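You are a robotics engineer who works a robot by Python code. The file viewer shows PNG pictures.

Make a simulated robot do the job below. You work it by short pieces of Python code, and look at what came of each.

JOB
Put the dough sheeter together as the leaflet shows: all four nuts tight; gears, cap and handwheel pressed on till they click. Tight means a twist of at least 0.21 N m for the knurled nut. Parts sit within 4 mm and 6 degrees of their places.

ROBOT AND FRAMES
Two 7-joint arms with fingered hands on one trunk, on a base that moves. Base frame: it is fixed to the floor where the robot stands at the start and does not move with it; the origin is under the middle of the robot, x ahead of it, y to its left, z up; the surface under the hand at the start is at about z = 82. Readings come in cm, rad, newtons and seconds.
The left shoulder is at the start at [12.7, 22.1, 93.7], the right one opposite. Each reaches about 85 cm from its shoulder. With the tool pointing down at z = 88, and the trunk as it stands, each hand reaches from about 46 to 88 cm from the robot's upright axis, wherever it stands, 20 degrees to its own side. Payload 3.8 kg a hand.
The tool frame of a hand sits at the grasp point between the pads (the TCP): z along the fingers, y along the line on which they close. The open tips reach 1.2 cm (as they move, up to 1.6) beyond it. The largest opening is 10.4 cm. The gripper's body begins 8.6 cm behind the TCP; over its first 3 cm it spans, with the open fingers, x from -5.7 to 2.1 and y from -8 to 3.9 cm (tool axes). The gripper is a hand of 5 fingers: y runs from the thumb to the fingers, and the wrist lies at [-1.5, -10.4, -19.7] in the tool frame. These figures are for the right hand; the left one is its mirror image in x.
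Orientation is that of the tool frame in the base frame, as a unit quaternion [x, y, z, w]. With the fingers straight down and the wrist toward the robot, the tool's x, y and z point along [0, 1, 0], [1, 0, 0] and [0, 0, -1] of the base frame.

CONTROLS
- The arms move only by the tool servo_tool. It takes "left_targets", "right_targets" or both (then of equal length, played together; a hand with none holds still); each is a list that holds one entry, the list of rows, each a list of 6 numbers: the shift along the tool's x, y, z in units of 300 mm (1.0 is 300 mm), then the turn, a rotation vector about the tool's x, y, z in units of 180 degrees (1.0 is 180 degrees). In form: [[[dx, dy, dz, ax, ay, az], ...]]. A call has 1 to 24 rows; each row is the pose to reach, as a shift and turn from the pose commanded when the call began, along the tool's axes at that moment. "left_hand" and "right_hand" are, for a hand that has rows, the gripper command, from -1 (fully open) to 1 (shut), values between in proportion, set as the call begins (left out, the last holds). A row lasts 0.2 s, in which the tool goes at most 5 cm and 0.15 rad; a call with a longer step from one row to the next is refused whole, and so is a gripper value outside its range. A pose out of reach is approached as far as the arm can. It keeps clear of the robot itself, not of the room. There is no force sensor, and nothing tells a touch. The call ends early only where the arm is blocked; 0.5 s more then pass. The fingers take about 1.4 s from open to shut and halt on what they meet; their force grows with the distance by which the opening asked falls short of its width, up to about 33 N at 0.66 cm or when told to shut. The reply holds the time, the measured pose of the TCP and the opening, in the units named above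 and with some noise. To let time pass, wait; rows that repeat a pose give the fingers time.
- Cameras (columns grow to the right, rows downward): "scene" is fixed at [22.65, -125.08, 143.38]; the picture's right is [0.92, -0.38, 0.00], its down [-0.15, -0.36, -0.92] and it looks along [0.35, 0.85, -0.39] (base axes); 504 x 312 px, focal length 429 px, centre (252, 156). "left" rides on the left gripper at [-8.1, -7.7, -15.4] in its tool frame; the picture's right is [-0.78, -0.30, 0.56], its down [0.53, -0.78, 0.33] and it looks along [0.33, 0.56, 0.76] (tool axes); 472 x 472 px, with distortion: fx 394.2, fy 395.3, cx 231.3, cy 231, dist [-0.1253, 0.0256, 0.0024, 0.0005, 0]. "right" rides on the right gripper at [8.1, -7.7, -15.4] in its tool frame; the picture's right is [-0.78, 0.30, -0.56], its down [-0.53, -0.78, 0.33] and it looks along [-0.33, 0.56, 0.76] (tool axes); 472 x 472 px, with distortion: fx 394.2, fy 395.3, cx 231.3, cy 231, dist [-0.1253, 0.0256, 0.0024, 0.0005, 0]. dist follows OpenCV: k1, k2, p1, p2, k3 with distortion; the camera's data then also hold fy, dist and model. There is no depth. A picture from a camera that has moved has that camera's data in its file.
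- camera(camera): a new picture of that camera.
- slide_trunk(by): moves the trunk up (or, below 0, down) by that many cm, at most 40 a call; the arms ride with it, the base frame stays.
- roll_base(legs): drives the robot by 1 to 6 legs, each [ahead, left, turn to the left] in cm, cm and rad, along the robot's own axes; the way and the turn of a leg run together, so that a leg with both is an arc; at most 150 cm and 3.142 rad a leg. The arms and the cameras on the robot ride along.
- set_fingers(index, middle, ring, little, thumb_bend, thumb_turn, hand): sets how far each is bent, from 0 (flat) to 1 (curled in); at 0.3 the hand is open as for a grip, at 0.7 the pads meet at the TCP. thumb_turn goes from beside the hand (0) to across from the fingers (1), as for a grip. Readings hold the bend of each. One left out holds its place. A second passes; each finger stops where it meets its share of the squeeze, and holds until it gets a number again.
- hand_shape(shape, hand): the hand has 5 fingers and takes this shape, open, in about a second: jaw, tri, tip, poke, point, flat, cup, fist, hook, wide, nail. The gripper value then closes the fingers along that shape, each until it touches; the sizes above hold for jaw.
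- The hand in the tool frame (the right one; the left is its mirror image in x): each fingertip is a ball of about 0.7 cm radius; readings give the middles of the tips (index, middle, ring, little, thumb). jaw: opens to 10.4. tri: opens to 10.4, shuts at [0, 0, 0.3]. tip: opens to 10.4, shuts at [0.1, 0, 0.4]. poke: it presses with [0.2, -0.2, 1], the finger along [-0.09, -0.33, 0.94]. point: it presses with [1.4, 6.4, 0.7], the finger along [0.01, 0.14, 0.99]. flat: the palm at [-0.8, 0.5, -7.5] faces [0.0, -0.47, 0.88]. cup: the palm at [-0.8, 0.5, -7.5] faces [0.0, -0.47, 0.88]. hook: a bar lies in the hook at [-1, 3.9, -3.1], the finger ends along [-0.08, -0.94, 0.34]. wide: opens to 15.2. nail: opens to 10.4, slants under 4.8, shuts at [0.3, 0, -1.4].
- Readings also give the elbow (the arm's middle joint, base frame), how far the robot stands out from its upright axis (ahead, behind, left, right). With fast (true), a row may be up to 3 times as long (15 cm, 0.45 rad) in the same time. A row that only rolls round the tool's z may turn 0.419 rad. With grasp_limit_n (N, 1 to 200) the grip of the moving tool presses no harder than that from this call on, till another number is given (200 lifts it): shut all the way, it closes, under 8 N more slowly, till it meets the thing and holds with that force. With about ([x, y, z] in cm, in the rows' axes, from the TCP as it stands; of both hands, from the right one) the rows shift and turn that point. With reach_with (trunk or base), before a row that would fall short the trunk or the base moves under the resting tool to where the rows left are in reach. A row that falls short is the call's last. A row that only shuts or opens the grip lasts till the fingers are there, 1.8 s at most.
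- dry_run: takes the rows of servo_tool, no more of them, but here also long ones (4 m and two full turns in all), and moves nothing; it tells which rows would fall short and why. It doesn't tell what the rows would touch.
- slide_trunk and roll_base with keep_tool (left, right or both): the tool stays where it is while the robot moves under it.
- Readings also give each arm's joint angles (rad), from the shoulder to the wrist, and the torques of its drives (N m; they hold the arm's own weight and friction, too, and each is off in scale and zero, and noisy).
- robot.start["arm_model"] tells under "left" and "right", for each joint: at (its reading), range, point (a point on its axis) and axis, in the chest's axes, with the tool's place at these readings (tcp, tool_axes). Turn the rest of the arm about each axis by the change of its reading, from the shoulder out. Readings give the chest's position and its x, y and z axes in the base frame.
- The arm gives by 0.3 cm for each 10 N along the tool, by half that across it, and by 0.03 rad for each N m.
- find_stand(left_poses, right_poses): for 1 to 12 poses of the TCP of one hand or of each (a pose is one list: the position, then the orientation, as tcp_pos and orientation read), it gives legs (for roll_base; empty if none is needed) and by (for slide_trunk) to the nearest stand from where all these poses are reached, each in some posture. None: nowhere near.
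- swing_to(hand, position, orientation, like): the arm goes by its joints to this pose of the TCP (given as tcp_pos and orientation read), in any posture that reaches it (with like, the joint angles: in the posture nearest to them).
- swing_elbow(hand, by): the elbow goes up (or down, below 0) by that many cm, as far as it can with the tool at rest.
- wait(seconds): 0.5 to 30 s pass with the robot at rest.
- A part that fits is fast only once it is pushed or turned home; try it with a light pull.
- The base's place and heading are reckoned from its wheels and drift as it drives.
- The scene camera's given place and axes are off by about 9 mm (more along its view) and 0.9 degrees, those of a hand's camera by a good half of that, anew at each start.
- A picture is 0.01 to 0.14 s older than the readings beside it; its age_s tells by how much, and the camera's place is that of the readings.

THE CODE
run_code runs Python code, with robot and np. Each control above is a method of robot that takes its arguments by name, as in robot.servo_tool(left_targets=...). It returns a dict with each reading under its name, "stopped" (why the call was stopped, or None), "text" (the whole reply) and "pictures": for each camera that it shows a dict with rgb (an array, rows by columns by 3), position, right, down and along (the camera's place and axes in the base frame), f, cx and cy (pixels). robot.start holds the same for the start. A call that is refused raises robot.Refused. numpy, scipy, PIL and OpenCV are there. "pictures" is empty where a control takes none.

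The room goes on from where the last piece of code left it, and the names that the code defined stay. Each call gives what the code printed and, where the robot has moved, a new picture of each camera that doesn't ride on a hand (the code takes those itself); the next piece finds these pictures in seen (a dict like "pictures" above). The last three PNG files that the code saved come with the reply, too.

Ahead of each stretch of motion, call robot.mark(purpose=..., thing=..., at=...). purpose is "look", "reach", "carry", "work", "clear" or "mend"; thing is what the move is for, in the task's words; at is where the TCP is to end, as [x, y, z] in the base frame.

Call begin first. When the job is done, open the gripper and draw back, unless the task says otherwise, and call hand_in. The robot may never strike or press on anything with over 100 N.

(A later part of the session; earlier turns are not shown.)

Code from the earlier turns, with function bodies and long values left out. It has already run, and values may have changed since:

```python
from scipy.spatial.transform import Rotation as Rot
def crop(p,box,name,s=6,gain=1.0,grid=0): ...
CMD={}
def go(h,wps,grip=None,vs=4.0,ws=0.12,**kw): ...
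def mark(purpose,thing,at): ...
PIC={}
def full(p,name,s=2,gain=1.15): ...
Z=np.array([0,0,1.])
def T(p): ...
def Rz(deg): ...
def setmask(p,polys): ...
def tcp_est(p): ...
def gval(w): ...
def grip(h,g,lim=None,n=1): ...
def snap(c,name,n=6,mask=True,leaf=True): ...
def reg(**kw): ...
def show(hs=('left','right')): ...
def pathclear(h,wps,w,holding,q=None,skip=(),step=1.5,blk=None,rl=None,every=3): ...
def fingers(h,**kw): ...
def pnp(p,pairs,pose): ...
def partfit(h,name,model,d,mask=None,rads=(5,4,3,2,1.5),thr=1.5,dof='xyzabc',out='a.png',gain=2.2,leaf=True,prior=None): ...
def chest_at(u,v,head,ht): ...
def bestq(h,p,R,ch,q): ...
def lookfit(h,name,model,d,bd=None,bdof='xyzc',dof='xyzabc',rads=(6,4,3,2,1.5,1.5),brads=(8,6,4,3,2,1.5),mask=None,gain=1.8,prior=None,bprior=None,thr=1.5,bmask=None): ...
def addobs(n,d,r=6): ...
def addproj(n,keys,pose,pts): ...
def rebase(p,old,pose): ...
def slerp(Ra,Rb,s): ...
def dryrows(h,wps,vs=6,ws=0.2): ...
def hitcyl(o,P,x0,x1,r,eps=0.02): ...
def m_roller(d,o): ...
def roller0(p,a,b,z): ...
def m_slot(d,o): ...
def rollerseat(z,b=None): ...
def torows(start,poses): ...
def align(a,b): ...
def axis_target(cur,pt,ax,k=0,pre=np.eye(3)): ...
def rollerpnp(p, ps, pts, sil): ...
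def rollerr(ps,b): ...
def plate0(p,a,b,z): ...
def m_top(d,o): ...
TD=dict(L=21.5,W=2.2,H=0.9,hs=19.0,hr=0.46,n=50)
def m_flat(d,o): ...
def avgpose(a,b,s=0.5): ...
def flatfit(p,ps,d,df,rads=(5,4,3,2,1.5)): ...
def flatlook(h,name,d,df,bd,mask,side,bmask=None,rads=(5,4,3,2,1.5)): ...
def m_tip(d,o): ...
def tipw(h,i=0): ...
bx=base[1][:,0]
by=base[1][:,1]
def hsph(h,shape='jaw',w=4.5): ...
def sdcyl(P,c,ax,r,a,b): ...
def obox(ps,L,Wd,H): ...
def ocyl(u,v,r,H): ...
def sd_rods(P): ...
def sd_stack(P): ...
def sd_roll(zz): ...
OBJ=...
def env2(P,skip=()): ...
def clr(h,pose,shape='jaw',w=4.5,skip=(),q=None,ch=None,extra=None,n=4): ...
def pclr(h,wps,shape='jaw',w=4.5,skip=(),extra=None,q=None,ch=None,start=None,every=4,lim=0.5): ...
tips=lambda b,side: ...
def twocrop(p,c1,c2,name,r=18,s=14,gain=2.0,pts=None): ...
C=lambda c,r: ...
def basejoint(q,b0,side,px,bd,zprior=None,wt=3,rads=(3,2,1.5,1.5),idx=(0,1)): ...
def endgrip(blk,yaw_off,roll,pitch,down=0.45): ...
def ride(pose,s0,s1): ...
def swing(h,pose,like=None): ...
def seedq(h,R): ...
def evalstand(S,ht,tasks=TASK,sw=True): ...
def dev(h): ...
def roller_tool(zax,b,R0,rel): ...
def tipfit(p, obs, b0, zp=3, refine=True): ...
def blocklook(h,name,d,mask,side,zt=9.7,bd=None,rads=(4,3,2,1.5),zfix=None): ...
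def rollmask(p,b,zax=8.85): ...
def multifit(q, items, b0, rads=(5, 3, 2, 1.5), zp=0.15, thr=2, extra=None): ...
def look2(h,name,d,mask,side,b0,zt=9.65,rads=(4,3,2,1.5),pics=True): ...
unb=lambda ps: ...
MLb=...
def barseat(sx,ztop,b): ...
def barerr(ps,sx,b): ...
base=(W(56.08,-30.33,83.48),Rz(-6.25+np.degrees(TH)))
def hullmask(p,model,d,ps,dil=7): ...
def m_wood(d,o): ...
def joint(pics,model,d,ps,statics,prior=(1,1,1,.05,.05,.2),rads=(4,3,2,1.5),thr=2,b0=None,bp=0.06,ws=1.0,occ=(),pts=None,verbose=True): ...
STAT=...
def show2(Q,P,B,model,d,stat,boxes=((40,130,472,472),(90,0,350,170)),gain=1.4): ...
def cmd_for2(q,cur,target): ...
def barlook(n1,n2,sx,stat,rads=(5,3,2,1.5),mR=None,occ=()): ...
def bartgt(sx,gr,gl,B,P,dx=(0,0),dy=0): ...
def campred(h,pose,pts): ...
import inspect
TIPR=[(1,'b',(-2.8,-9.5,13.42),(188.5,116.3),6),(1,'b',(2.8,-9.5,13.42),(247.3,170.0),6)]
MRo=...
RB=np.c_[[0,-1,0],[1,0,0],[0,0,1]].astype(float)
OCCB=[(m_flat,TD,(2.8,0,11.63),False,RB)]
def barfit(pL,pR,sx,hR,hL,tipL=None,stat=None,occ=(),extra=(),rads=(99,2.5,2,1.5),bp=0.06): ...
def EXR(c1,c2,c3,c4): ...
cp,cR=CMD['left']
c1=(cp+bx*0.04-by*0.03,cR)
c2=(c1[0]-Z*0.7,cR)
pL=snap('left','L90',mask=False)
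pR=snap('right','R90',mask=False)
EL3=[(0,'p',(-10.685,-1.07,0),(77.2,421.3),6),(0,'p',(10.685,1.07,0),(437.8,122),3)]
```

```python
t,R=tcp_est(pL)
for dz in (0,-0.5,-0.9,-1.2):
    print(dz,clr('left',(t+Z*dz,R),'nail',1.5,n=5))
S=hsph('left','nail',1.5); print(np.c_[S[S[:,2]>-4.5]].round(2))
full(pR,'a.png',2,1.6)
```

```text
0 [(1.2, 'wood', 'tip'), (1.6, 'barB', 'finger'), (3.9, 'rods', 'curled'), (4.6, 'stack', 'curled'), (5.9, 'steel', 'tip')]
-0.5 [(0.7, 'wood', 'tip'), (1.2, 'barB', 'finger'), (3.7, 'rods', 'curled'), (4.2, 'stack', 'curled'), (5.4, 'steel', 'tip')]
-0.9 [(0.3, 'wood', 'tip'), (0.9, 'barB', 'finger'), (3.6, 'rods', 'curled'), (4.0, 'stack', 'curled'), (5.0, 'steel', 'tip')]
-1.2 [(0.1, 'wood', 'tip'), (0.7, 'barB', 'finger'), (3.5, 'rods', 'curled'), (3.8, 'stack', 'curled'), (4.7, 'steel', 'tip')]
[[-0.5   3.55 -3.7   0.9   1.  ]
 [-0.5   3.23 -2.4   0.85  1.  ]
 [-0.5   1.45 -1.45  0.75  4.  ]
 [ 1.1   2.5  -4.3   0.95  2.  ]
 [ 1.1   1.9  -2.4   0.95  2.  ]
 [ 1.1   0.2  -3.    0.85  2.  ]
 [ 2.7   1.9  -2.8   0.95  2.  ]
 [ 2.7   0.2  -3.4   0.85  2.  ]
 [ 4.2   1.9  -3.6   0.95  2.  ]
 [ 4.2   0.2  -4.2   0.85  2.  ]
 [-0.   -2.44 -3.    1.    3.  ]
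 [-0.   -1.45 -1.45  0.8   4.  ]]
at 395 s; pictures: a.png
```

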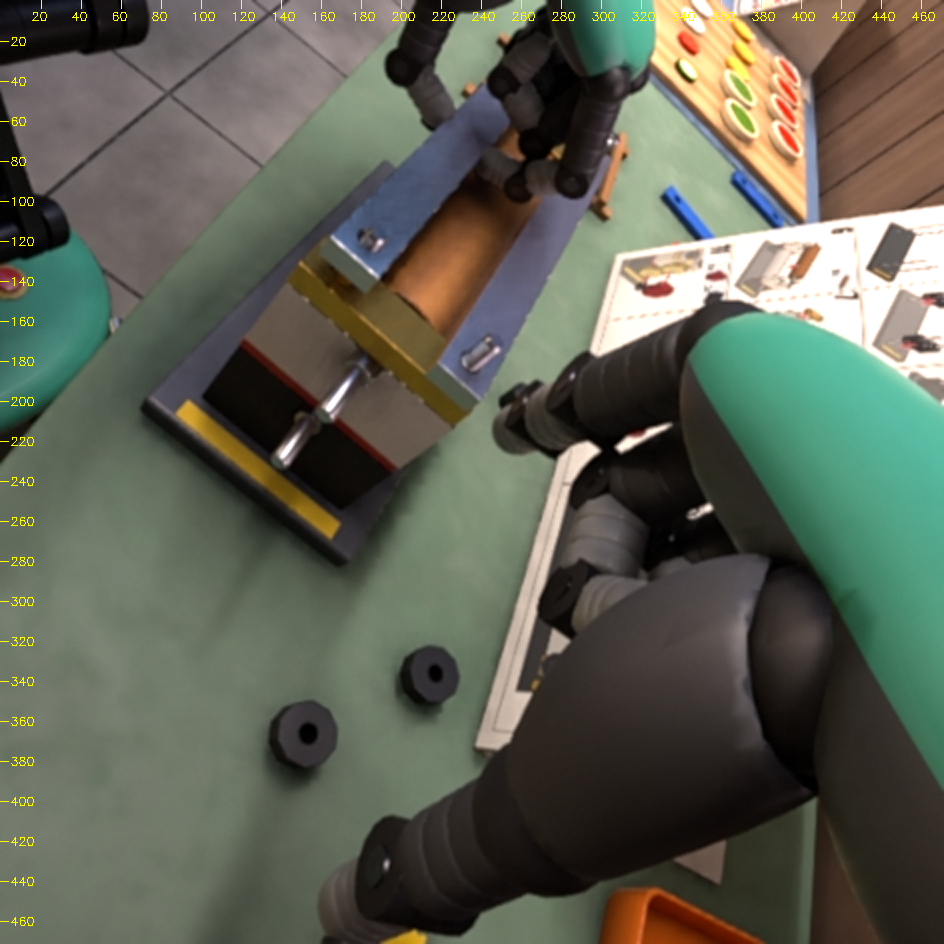

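```python
mark('mend','tie bar',CMD['left'][0]-Z*0.3)
cp,cR=CMD['left']
a=cp+Z*0.6; b_=a+bx*0.05-by*0.09
go('left',[(a,cR,0.3),(b_,cR,0.3),(b_-Z*0.65,cR,0.22)],ws=0.03); print(dev('left'))
pL=snap('left','L91',mask=False); pR=snap('right','R91',mask=False); setmask(pL,MLb); setmask(pR,MRo); print(T(tcp_est(pL)[0]))
crop(pR,(145,90,250,195),'a.png',8,1.8,grid=5); crop(pL,(365,100,472,235),'b.png',8,1.5,grid=5); crop(pL,(55,370,155,440),'c.png',9,2.5,grid=5)
```

```text
left uvz [ 53.61 -29.69  94.37] d [0.21 0.14 0.24] drot [ 0.1 -0.1 -0. ] yaw -8.5 z [ 0.04 -0.02 -1.  ] w 1.51 q [ 1.82  0.48 -1.66  2.16  0.96 -1.7   1.88] elb [ 54.   4. 116.] t 396.5
[0.21213655 0.1392462  0.24459002]
L91 leaf pts 16
R91 leaf pts 12
[ 53.49863188 -29.62551826  94.32839794]
at 397 s; pictures: scene, a.png, b.png, c.png
```

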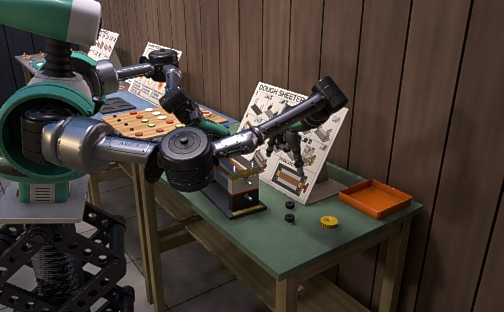

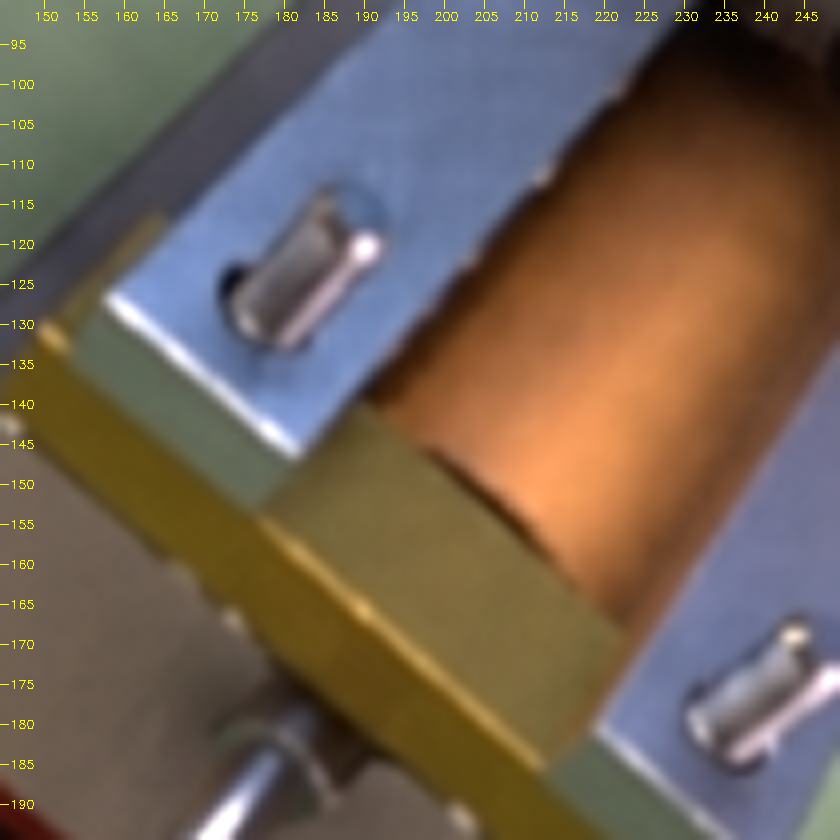

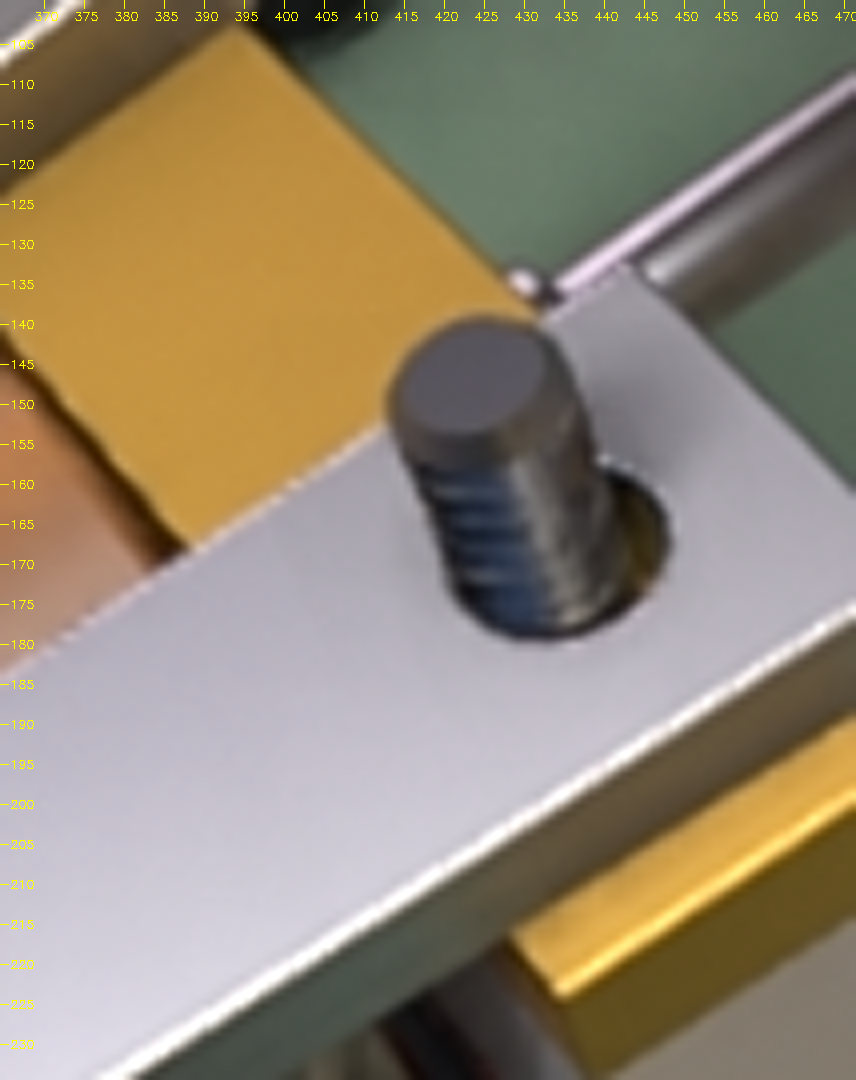

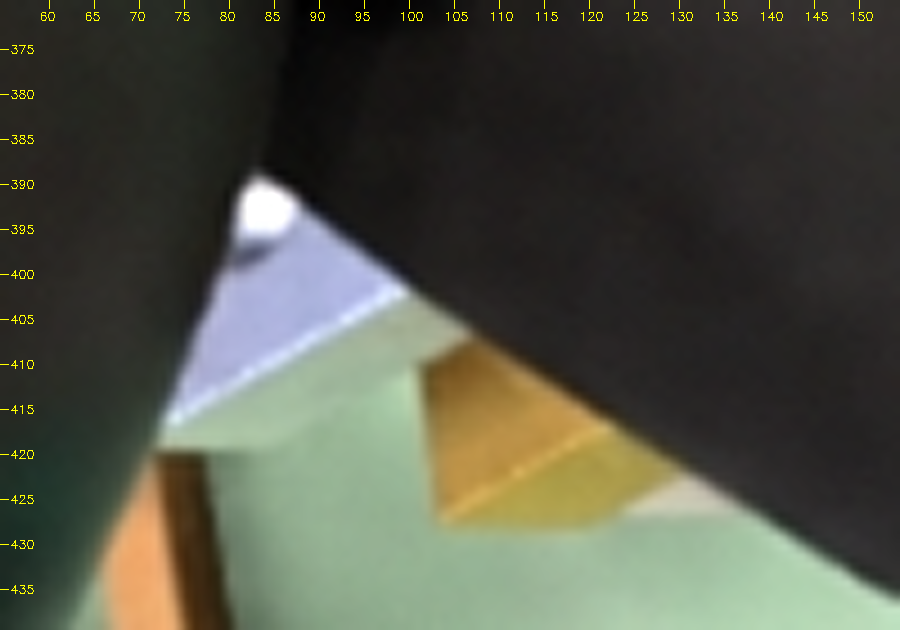

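```python
EL3=[(0,'p',(-10.685,-1.07,0),(71.5,418.3),4),(0,'p',(10.685,1.07,0),(442.5,132),3),(0,'p',(-10.685,-1.07,-.88),(85.5,419.6),3)]
for rd in [(99,2.5,2,1.5),(99,)]:
    P,B,Q=barfit(pL,pR,-1,(177.8,127.8),(434.5,168.3),(424.3,146),occ=OCCB,extra=EL3+EXR((157.2,126),(182.5,147),(152.7,134.5),(176.3,154))+[(0,'b',(-4.17,10.57,10.75),(103,428),2)],rads=rd)
    if len(rd)>1: Pk,Bk,Qk=P,B,Q
show2(Qk,Pk,Bk,m_flat,TD,STAT,boxes=((40,100,472,472),(120,0,330,200)))
```

```text
uvz [ 53.2  -30.24  95.9 ] yaw -96.64 zaxis [-0.045 -0.029  0.999] | base [ 55.93 -30.44  83.56] -6.15 cam [[0.18, -0.37, -0.11], [-0.13, 0.29, -0.14]] n [(0, 220), (0, 22), (0, 26), (0, 8), (0, 19), (1, 254), (1, 1)] med 0.17
[[ 0.019 -0.051 -2.289]
 [ 0.182 -0.063 -1.636]] pos [-0.42 -0.22 -1.65] x [-0.999  0.021  0.041] z [-0.041  0.005 -0.999]
[[-0.0, 0.0], [0.8, 0.7], [-0.0, 0.6], [-0.4, -0.0], [-0.0, 2.7], [-2.5, 1.3], [1.9, -0.9], [-2.6, 0.2], [0.3, 1.1], [-0.8, 0.5], [-0.2, -0.1], [-0.1, 0.3], [-2.4, 1.3]]
uvz [ 53.25 -30.21  95.68] yaw -96.39 zaxis [-0.054 -0.032  0.998] | base [ 56.02 -30.45  83.39] -5.84 cam [[0.06, -0.18, -0.09], [0.09, -0.03, 0.08]] n [] med 0.29
[[-0.024 -0.004 -2.361]
 [ 0.161 -0.019 -1.644]] pos [-0.48 -0.13 -1.45] x [-0.998  0.028  0.051] z [-0.051 -0.002 -0.999]
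[[0.4, 0.1], [-0.0, -0.1], [-0.2, 0.2], [-0.5, -0.1], [0.1, 0.1], [0.1, 0.5], [1.3, -0.2], [-0.2, -0.7], [0.4, 0.8], [-1.1, -0.3], [0.1, -0.5], [-0.2, -0.7], [0.2, -0.2]]
at 397 s; pictures: a.png, b.png
```

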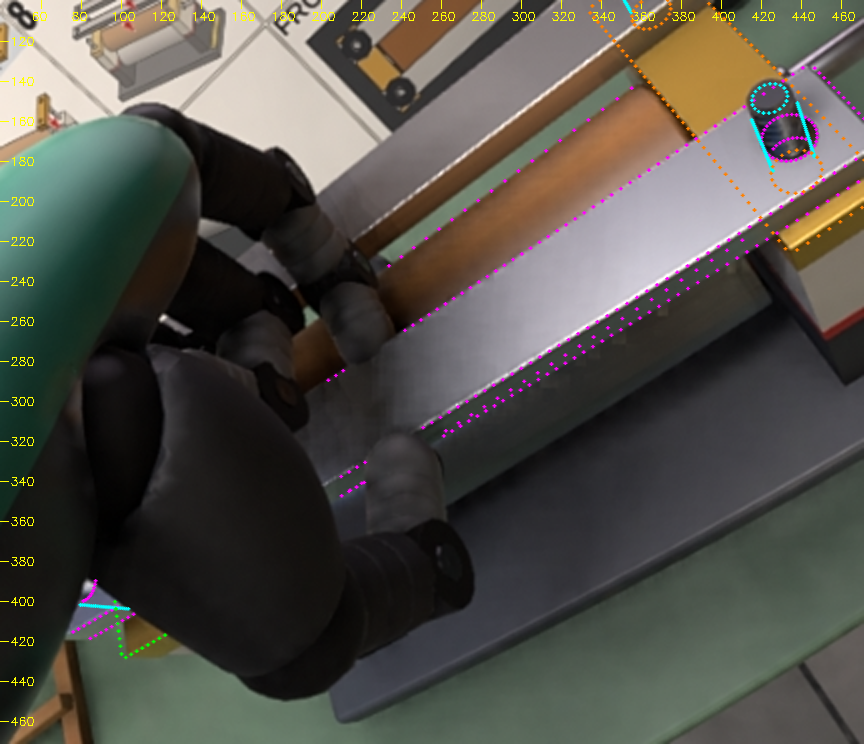

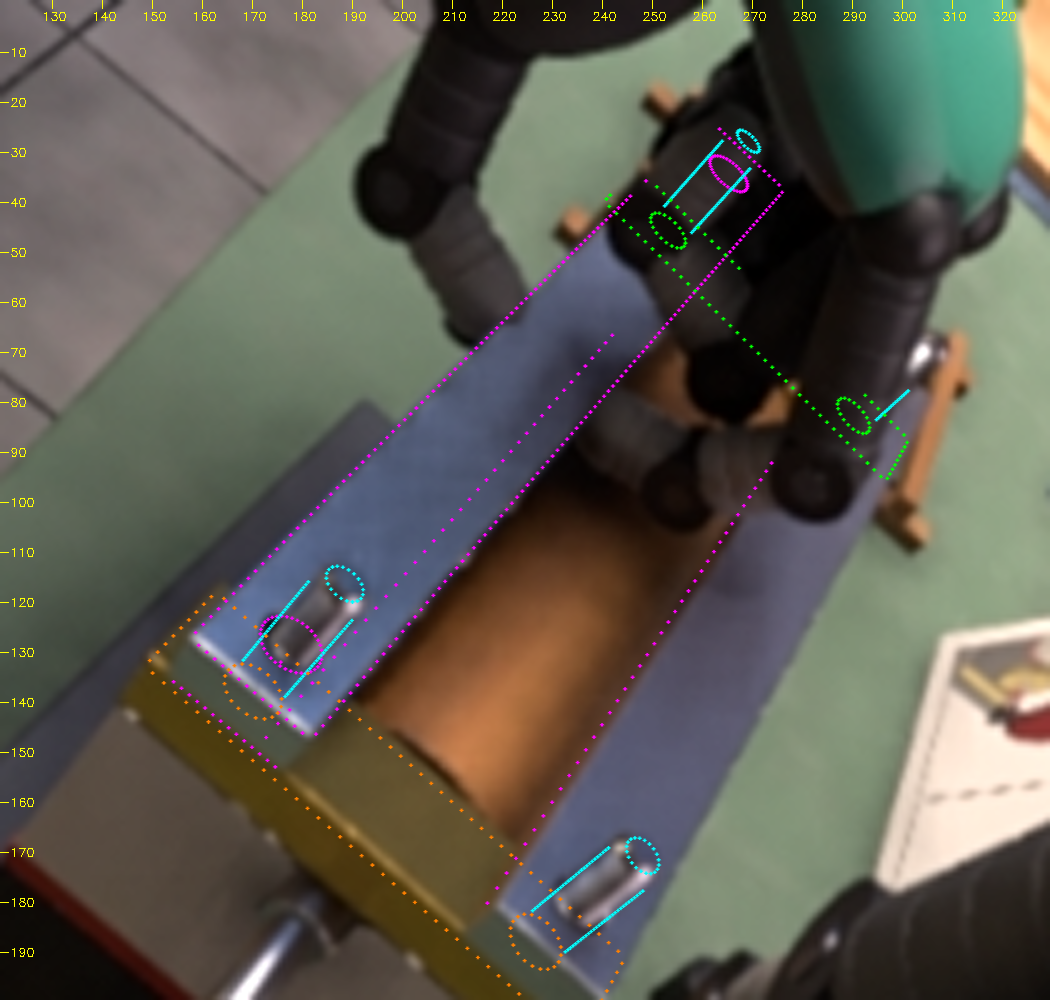

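```python
cp,cR=CMD['left']
R1=Rz(0.6)@cR; a=cp+Z*0.2; b_=a-bx*0.1+by*0.04
R2=Rot.from_rotvec(bx*np.radians(-2.0)).as_matrix()@R1
# keep the bar centre (1.65+0.44 above the TCP) in place while levelling
hc=np.array([-0.42,-0.22,-1.25]); c_=b_+R1@hc-R2@hc-Z*0.55
go('left',[(a,cR,0.3),(b_,R1,0.3),(c_,R2,0.2)],ws=0.02); print(dev('left'))
pL=snap('left','L92',mask=False); pR=snap('right','R92',mask=False); setmask(pL,MLb); setmask(pR,MRo); print(T(tcp_est(pL)[0]))
crop(pR,(145,90,250,195),'a.png',8,1.8,grid=5); crop(pL,(365,100,472,235),'b.png',8,1.5,grid=5); crop(pL,(55,370,155,440),'c.png',9,2.5,grid=5)
```

```text
left uvz [ 53.51 -29.55  94.05] d [0.21 0.28 0.29] drot [0.1 0.1 0.4] yaw -7.4 z [ 0.04 -0.05 -1.  ] w 1.5 q [ 1.8   0.5  -1.66  2.17  0.94 -1.69  1.91] elb [ 55.   5. 116.] t 398.0
[0.21211042 0.27827158 0.2877112 ]
L92 leaf pts 16
R92 leaf pts 12
[ 53.43857369 -29.60594989  93.9361939 ]
at 398 s; pictures: scene, a.png, b.png, c.png
```

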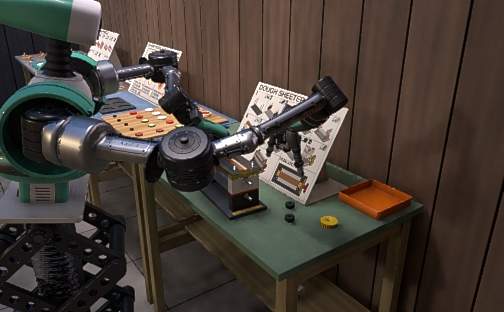

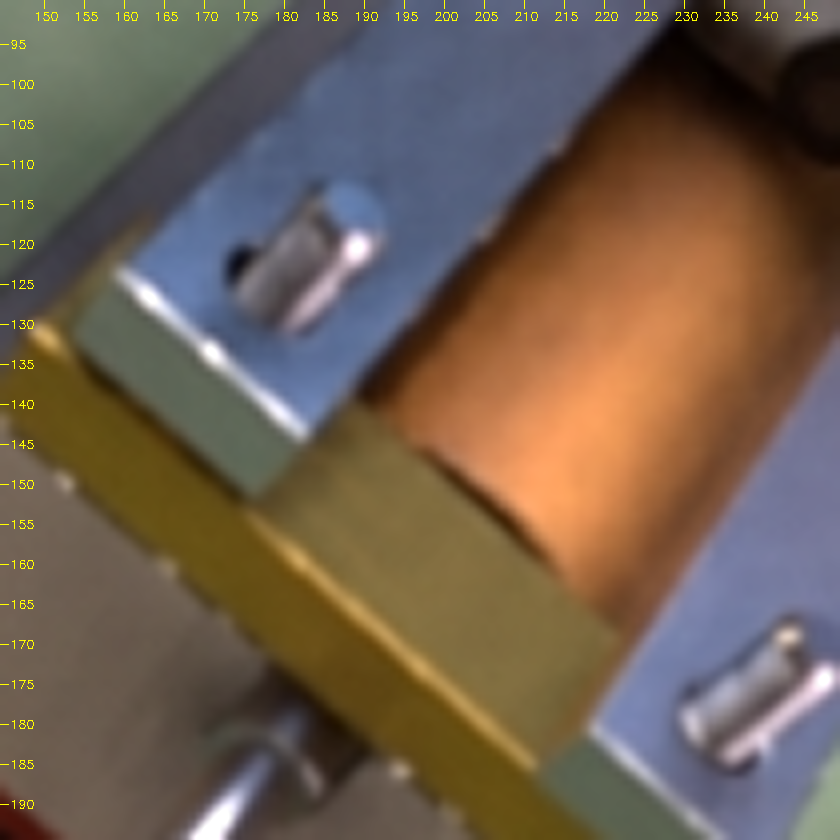

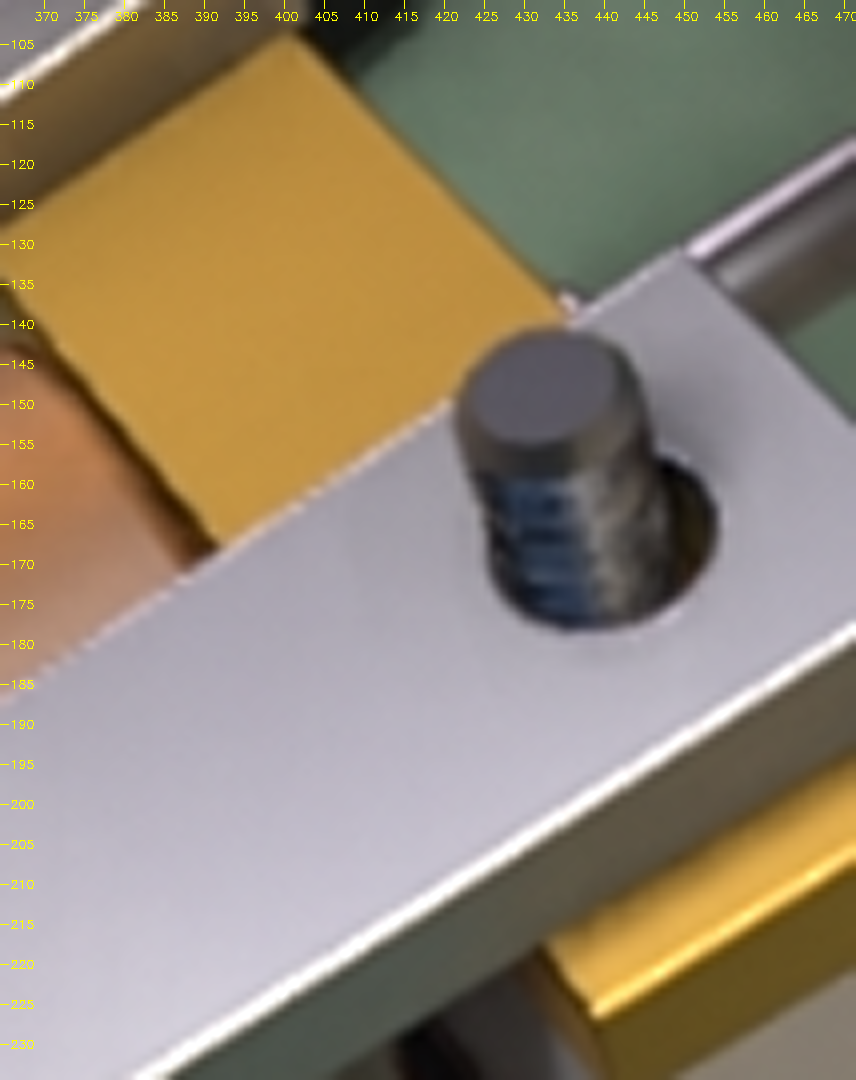

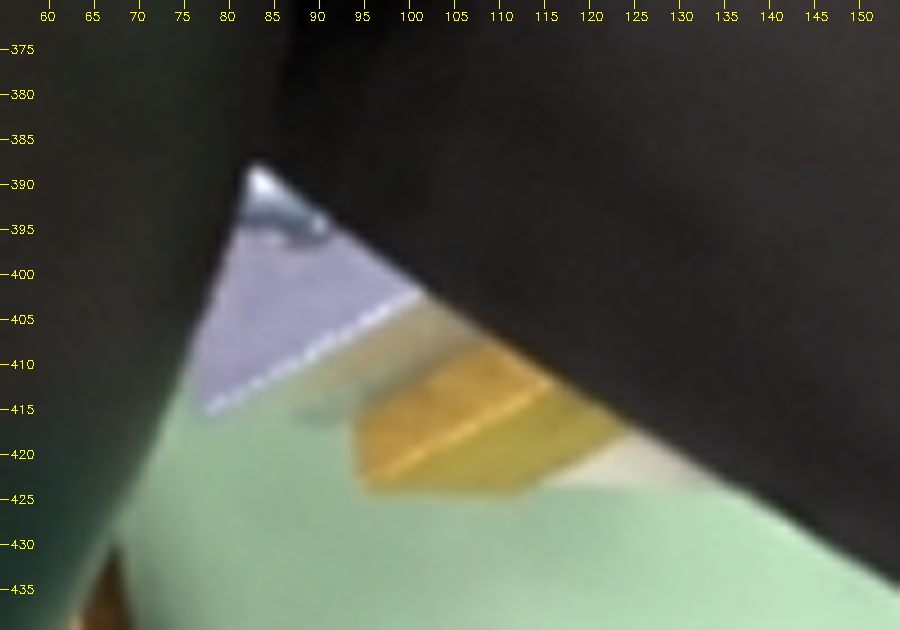

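```python
cp,cR=CMD['left']
mark('clear','tie bar',cp+Z*6)
grip('left',gval(3.0),200)
pR=snap('right','R93',mask=False); pL=snap('left','L93',mask=False)
crop(pR,(140,0,330,200),'a.png',5,1.8,grid=10); full(pL,'b.png')
```

```text
left uvz [ 53.16 -29.73  93.96] d [-0.14  0.09  0.2 ] drot [ 0.   0.  -0.1] yaw -7.8 z [ 0.04 -0.05 -1.  ] w 3.04 q [ 1.8   0.49 -1.66  2.18  0.94 -1.68  1.91] elb [ 54.   4. 116.] t 399.5
[[-0.2, 2.2, -1.28], [0.73, -0.41, -4.74], [2.47, -0.69, -5.82], [3.71, -0.67, -6.47], [-0.24, -2.39, -1.51]] [0.7, 0.93, 0.96, 0.97, 0.5, 1.0]
R93 leaf pts 12
L93 leaf pts 16
at 399 s; pictures: scene, a.png, b.png
```

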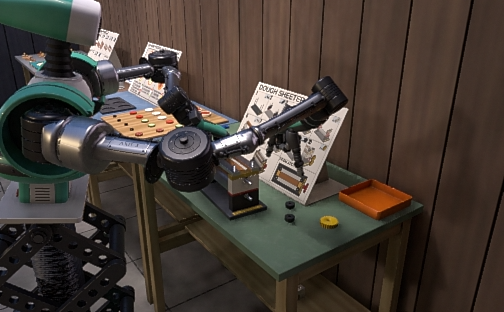

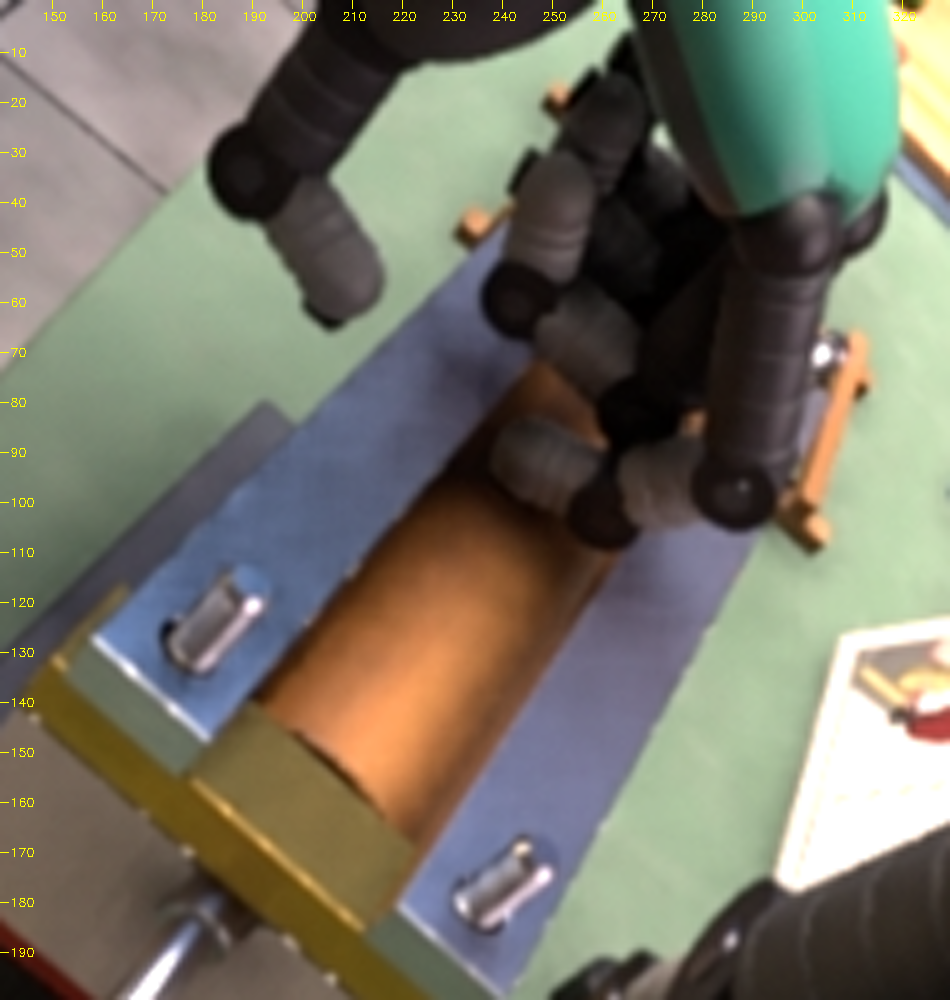

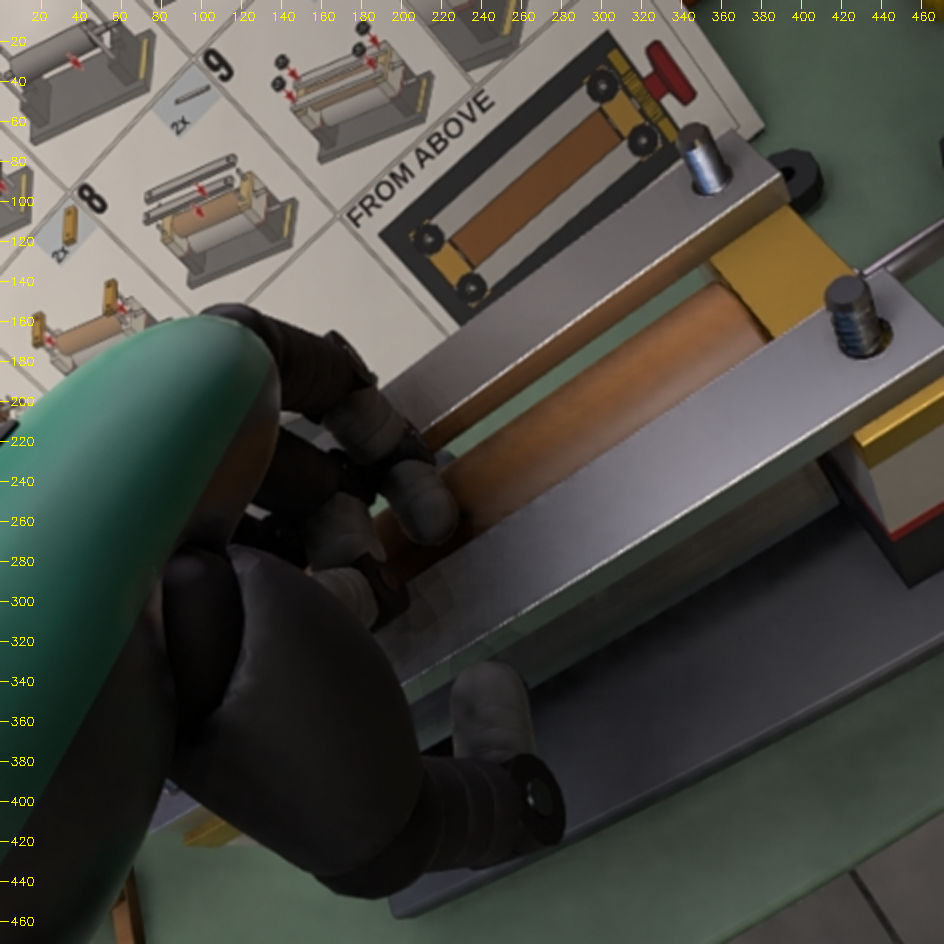

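```python
setmask(pL,MLb); setmask(pR,MRo)
P,B,Q=joint([pL,pR],m_flat,TD,barseat(-1,11.65,base),STAT,rads=(4,3,2,1.5),ws=0.6,pts=TIPR,occ=OCCB); print(barerr(P,-1,B))
show2(Q,P,B,m_flat,TD,STAT,boxes=((40,40,472,472),(120,0,330,200)))
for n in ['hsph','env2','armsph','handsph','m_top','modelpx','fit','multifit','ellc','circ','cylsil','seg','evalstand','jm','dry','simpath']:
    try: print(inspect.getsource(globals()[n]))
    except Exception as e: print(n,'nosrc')
print(OBJ)
```

```text
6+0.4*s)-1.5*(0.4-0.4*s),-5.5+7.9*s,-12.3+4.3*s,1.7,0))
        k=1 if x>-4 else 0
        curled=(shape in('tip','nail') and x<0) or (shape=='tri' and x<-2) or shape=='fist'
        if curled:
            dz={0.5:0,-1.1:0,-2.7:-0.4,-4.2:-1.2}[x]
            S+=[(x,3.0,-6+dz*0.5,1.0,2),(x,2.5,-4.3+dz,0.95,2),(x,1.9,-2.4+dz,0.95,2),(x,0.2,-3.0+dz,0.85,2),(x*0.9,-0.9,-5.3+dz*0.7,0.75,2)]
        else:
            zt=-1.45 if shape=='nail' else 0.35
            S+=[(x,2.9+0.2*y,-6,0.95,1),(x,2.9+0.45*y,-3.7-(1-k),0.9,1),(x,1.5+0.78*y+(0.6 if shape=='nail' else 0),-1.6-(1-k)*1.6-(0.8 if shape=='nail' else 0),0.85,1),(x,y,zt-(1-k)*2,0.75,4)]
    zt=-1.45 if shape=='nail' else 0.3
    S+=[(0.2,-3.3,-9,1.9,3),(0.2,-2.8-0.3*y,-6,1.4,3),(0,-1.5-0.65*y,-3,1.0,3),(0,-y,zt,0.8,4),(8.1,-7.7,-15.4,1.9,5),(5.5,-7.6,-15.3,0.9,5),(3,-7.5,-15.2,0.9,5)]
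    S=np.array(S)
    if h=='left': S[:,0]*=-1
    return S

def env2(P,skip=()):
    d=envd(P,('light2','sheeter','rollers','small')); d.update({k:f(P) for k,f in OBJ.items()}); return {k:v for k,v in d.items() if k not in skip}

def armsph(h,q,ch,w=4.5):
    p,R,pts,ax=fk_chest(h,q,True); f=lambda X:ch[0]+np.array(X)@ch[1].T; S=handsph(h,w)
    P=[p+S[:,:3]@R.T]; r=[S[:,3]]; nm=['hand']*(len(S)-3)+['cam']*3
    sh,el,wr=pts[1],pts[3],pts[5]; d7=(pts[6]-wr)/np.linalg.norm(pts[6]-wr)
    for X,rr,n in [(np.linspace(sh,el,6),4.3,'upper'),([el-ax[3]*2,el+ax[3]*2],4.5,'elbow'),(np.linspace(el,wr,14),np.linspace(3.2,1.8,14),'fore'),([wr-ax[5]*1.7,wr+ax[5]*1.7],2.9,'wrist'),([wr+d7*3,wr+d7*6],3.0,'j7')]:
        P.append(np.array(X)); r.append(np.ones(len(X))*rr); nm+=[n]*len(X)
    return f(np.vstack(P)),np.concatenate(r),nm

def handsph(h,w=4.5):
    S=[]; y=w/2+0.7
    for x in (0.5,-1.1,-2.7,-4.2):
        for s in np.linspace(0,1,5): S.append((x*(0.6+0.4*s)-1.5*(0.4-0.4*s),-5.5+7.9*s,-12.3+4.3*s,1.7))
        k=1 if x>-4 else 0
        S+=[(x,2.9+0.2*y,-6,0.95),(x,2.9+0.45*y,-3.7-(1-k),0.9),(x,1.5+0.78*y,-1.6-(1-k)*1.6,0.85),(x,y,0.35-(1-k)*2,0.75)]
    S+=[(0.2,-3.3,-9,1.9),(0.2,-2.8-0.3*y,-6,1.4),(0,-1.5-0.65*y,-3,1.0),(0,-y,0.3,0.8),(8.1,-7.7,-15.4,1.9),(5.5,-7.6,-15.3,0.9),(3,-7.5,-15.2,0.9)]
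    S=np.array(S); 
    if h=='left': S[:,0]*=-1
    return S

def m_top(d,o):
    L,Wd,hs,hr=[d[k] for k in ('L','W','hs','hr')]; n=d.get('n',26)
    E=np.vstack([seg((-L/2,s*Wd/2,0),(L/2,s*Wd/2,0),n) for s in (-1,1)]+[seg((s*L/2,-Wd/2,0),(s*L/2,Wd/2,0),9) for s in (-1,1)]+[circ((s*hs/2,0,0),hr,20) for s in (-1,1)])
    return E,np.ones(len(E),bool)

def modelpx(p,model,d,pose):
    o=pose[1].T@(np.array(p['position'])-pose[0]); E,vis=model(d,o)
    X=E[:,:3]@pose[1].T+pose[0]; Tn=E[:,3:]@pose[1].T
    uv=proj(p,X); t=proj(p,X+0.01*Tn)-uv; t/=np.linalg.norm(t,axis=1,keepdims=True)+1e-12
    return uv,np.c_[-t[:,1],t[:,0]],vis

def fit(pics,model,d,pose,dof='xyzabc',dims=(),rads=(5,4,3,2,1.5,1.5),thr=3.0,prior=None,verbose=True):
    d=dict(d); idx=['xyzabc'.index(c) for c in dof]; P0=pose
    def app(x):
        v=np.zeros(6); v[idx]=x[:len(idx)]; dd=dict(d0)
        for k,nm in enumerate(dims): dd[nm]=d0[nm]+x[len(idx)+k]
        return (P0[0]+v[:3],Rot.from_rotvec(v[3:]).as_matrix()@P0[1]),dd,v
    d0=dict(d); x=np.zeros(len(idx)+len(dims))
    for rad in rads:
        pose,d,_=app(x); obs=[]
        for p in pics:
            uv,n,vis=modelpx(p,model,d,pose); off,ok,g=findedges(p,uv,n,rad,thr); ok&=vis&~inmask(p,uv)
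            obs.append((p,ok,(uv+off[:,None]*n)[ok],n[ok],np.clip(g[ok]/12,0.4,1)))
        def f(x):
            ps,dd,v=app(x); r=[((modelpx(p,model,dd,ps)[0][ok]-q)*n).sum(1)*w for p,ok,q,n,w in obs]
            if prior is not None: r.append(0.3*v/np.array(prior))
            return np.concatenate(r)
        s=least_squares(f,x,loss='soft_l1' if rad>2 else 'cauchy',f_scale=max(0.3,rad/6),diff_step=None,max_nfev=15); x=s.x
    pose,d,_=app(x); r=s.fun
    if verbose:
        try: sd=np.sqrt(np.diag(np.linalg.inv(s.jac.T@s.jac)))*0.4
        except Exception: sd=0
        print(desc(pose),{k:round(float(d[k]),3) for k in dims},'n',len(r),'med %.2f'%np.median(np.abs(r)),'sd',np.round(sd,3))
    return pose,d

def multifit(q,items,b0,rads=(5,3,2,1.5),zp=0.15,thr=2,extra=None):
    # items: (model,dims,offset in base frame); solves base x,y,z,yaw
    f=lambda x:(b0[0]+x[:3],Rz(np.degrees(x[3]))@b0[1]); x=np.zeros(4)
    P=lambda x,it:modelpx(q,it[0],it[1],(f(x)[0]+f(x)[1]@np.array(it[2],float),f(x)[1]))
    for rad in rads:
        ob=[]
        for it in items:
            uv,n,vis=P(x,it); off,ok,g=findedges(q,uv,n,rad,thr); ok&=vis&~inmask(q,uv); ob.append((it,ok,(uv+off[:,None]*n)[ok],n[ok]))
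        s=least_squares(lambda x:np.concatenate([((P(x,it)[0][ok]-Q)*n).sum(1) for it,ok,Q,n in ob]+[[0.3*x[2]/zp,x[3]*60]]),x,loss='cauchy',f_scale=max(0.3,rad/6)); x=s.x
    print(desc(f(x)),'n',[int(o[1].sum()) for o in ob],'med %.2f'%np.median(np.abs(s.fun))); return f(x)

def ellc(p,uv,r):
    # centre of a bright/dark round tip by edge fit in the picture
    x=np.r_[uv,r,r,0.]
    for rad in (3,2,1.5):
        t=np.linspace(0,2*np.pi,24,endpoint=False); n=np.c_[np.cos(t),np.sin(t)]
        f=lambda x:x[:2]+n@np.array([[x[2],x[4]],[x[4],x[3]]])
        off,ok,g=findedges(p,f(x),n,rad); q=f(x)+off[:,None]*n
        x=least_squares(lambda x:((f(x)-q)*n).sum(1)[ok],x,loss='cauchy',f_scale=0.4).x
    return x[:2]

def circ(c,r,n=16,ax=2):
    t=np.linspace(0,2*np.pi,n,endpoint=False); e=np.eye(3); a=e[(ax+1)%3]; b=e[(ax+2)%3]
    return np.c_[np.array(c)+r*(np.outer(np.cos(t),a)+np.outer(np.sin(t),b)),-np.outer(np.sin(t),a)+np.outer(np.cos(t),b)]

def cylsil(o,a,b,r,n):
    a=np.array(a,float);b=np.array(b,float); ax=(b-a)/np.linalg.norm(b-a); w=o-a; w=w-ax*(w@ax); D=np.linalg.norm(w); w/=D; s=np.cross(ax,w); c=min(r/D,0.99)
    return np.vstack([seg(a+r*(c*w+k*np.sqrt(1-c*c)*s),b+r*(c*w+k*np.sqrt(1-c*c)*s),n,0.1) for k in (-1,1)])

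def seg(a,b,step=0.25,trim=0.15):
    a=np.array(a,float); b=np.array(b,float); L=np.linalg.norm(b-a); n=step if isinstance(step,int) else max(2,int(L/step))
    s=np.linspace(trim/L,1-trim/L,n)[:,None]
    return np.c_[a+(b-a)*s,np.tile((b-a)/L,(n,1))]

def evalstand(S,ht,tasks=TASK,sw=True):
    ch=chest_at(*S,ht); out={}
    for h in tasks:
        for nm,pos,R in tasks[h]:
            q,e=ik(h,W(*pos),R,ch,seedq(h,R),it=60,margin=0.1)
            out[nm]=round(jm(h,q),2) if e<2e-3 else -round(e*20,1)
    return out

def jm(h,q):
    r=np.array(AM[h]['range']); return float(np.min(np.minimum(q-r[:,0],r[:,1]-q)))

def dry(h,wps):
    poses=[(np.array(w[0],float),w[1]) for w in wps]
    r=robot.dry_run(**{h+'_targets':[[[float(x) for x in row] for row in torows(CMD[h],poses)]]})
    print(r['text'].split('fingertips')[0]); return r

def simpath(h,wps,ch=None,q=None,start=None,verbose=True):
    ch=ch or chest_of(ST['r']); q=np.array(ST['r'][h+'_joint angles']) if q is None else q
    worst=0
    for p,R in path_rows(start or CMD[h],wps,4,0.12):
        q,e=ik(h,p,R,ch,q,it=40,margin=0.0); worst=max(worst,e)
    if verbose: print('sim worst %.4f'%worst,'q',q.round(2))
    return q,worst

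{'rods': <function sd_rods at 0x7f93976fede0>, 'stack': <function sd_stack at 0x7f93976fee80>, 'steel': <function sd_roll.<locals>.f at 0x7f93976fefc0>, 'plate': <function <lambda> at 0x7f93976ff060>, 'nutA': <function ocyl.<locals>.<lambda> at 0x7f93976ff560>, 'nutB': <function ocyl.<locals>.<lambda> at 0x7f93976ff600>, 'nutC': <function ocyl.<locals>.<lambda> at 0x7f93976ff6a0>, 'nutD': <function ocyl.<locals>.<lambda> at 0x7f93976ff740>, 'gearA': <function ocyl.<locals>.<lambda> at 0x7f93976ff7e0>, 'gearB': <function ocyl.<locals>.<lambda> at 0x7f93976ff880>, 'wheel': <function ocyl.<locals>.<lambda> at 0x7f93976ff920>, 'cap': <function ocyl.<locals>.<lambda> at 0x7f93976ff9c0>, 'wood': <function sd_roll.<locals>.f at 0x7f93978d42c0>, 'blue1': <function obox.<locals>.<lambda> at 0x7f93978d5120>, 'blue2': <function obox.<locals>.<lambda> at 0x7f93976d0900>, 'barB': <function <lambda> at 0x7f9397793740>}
at 399 s; pictures: a.png, b.png
```

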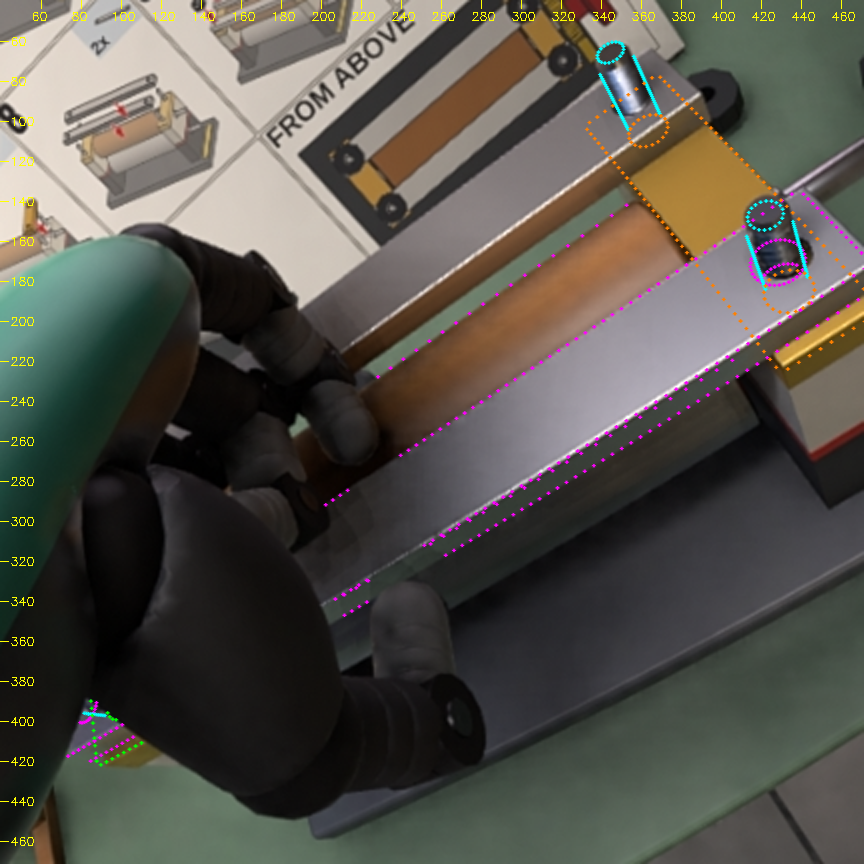

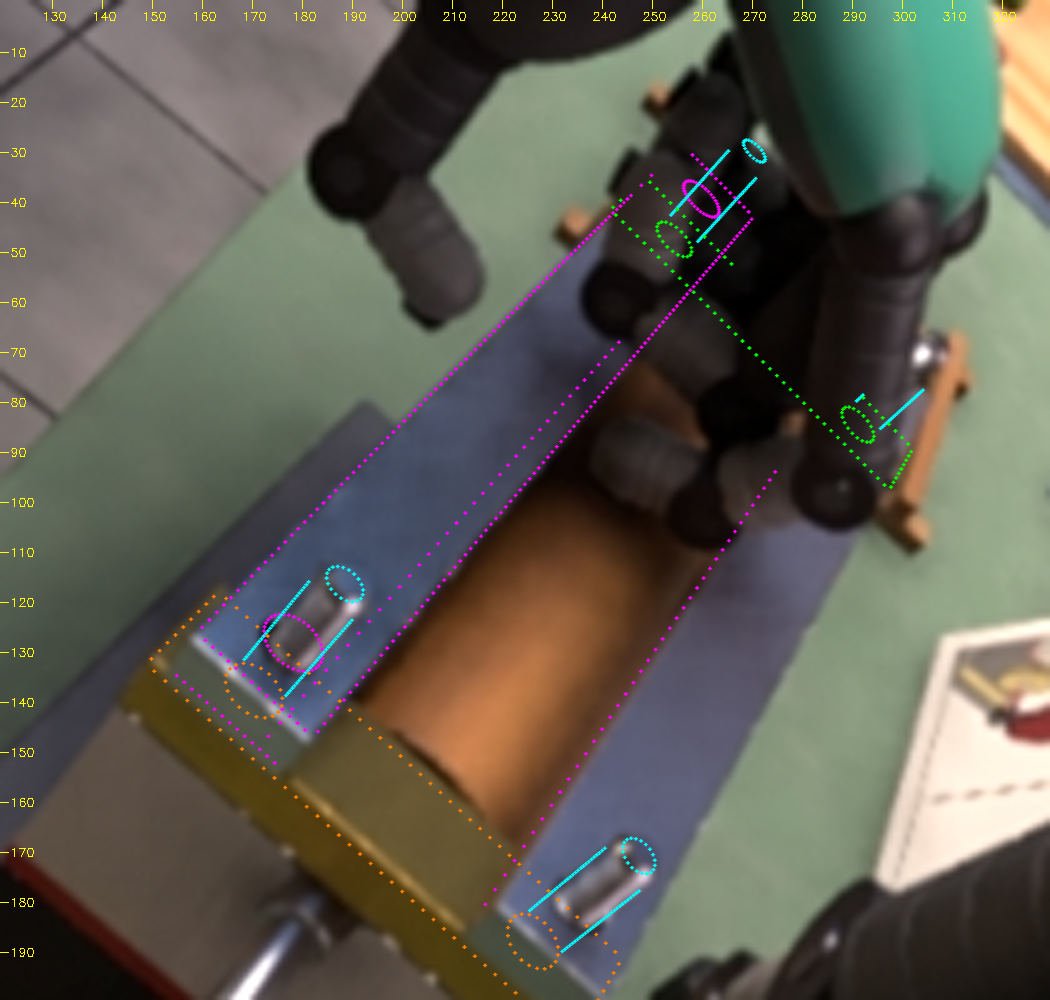

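```python
print(barerr(P,-1,B))
P1,B1,Q1=joint([pL,pR],m_flat,TD,barseat(1,11.65,base),STAT,rads=(4,3,2,1.5),ws=0.6,pts=TIPR,occ=[(m_flat,TD,(-2.8,0,11.7),False,RB)]); print(barerr(P1,1,B1))
crop(pL,(320,40,472,260),'a.png',5,1.6,grid=10); crop(pR,(140,100,265,215),'b.png',8,1.8,grid=10); crop(pL,(60,380,140,440),'c.png',10,2.5,grid=10)
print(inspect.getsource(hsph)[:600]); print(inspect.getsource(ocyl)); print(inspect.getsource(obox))
```

```text
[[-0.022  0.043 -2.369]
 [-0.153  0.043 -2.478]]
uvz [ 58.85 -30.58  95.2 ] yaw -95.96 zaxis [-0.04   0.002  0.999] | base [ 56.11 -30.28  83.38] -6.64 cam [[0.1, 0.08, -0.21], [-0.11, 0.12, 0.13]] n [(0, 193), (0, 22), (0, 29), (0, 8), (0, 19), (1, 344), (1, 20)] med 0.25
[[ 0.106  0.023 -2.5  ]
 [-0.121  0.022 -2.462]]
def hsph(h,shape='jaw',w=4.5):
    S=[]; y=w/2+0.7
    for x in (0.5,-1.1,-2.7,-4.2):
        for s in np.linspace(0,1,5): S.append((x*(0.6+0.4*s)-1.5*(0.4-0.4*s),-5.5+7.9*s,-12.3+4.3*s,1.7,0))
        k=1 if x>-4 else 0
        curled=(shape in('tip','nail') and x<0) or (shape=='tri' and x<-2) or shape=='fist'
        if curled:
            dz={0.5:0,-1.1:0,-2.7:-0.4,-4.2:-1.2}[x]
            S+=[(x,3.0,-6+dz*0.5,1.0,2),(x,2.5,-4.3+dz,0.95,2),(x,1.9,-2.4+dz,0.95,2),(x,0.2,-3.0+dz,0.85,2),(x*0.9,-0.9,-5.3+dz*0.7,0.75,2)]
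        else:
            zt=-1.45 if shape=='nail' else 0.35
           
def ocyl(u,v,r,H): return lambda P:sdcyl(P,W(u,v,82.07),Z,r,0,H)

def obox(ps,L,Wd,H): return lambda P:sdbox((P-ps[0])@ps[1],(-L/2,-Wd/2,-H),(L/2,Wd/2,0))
at 399 s; pictures: a.png, b.png, c.png
```

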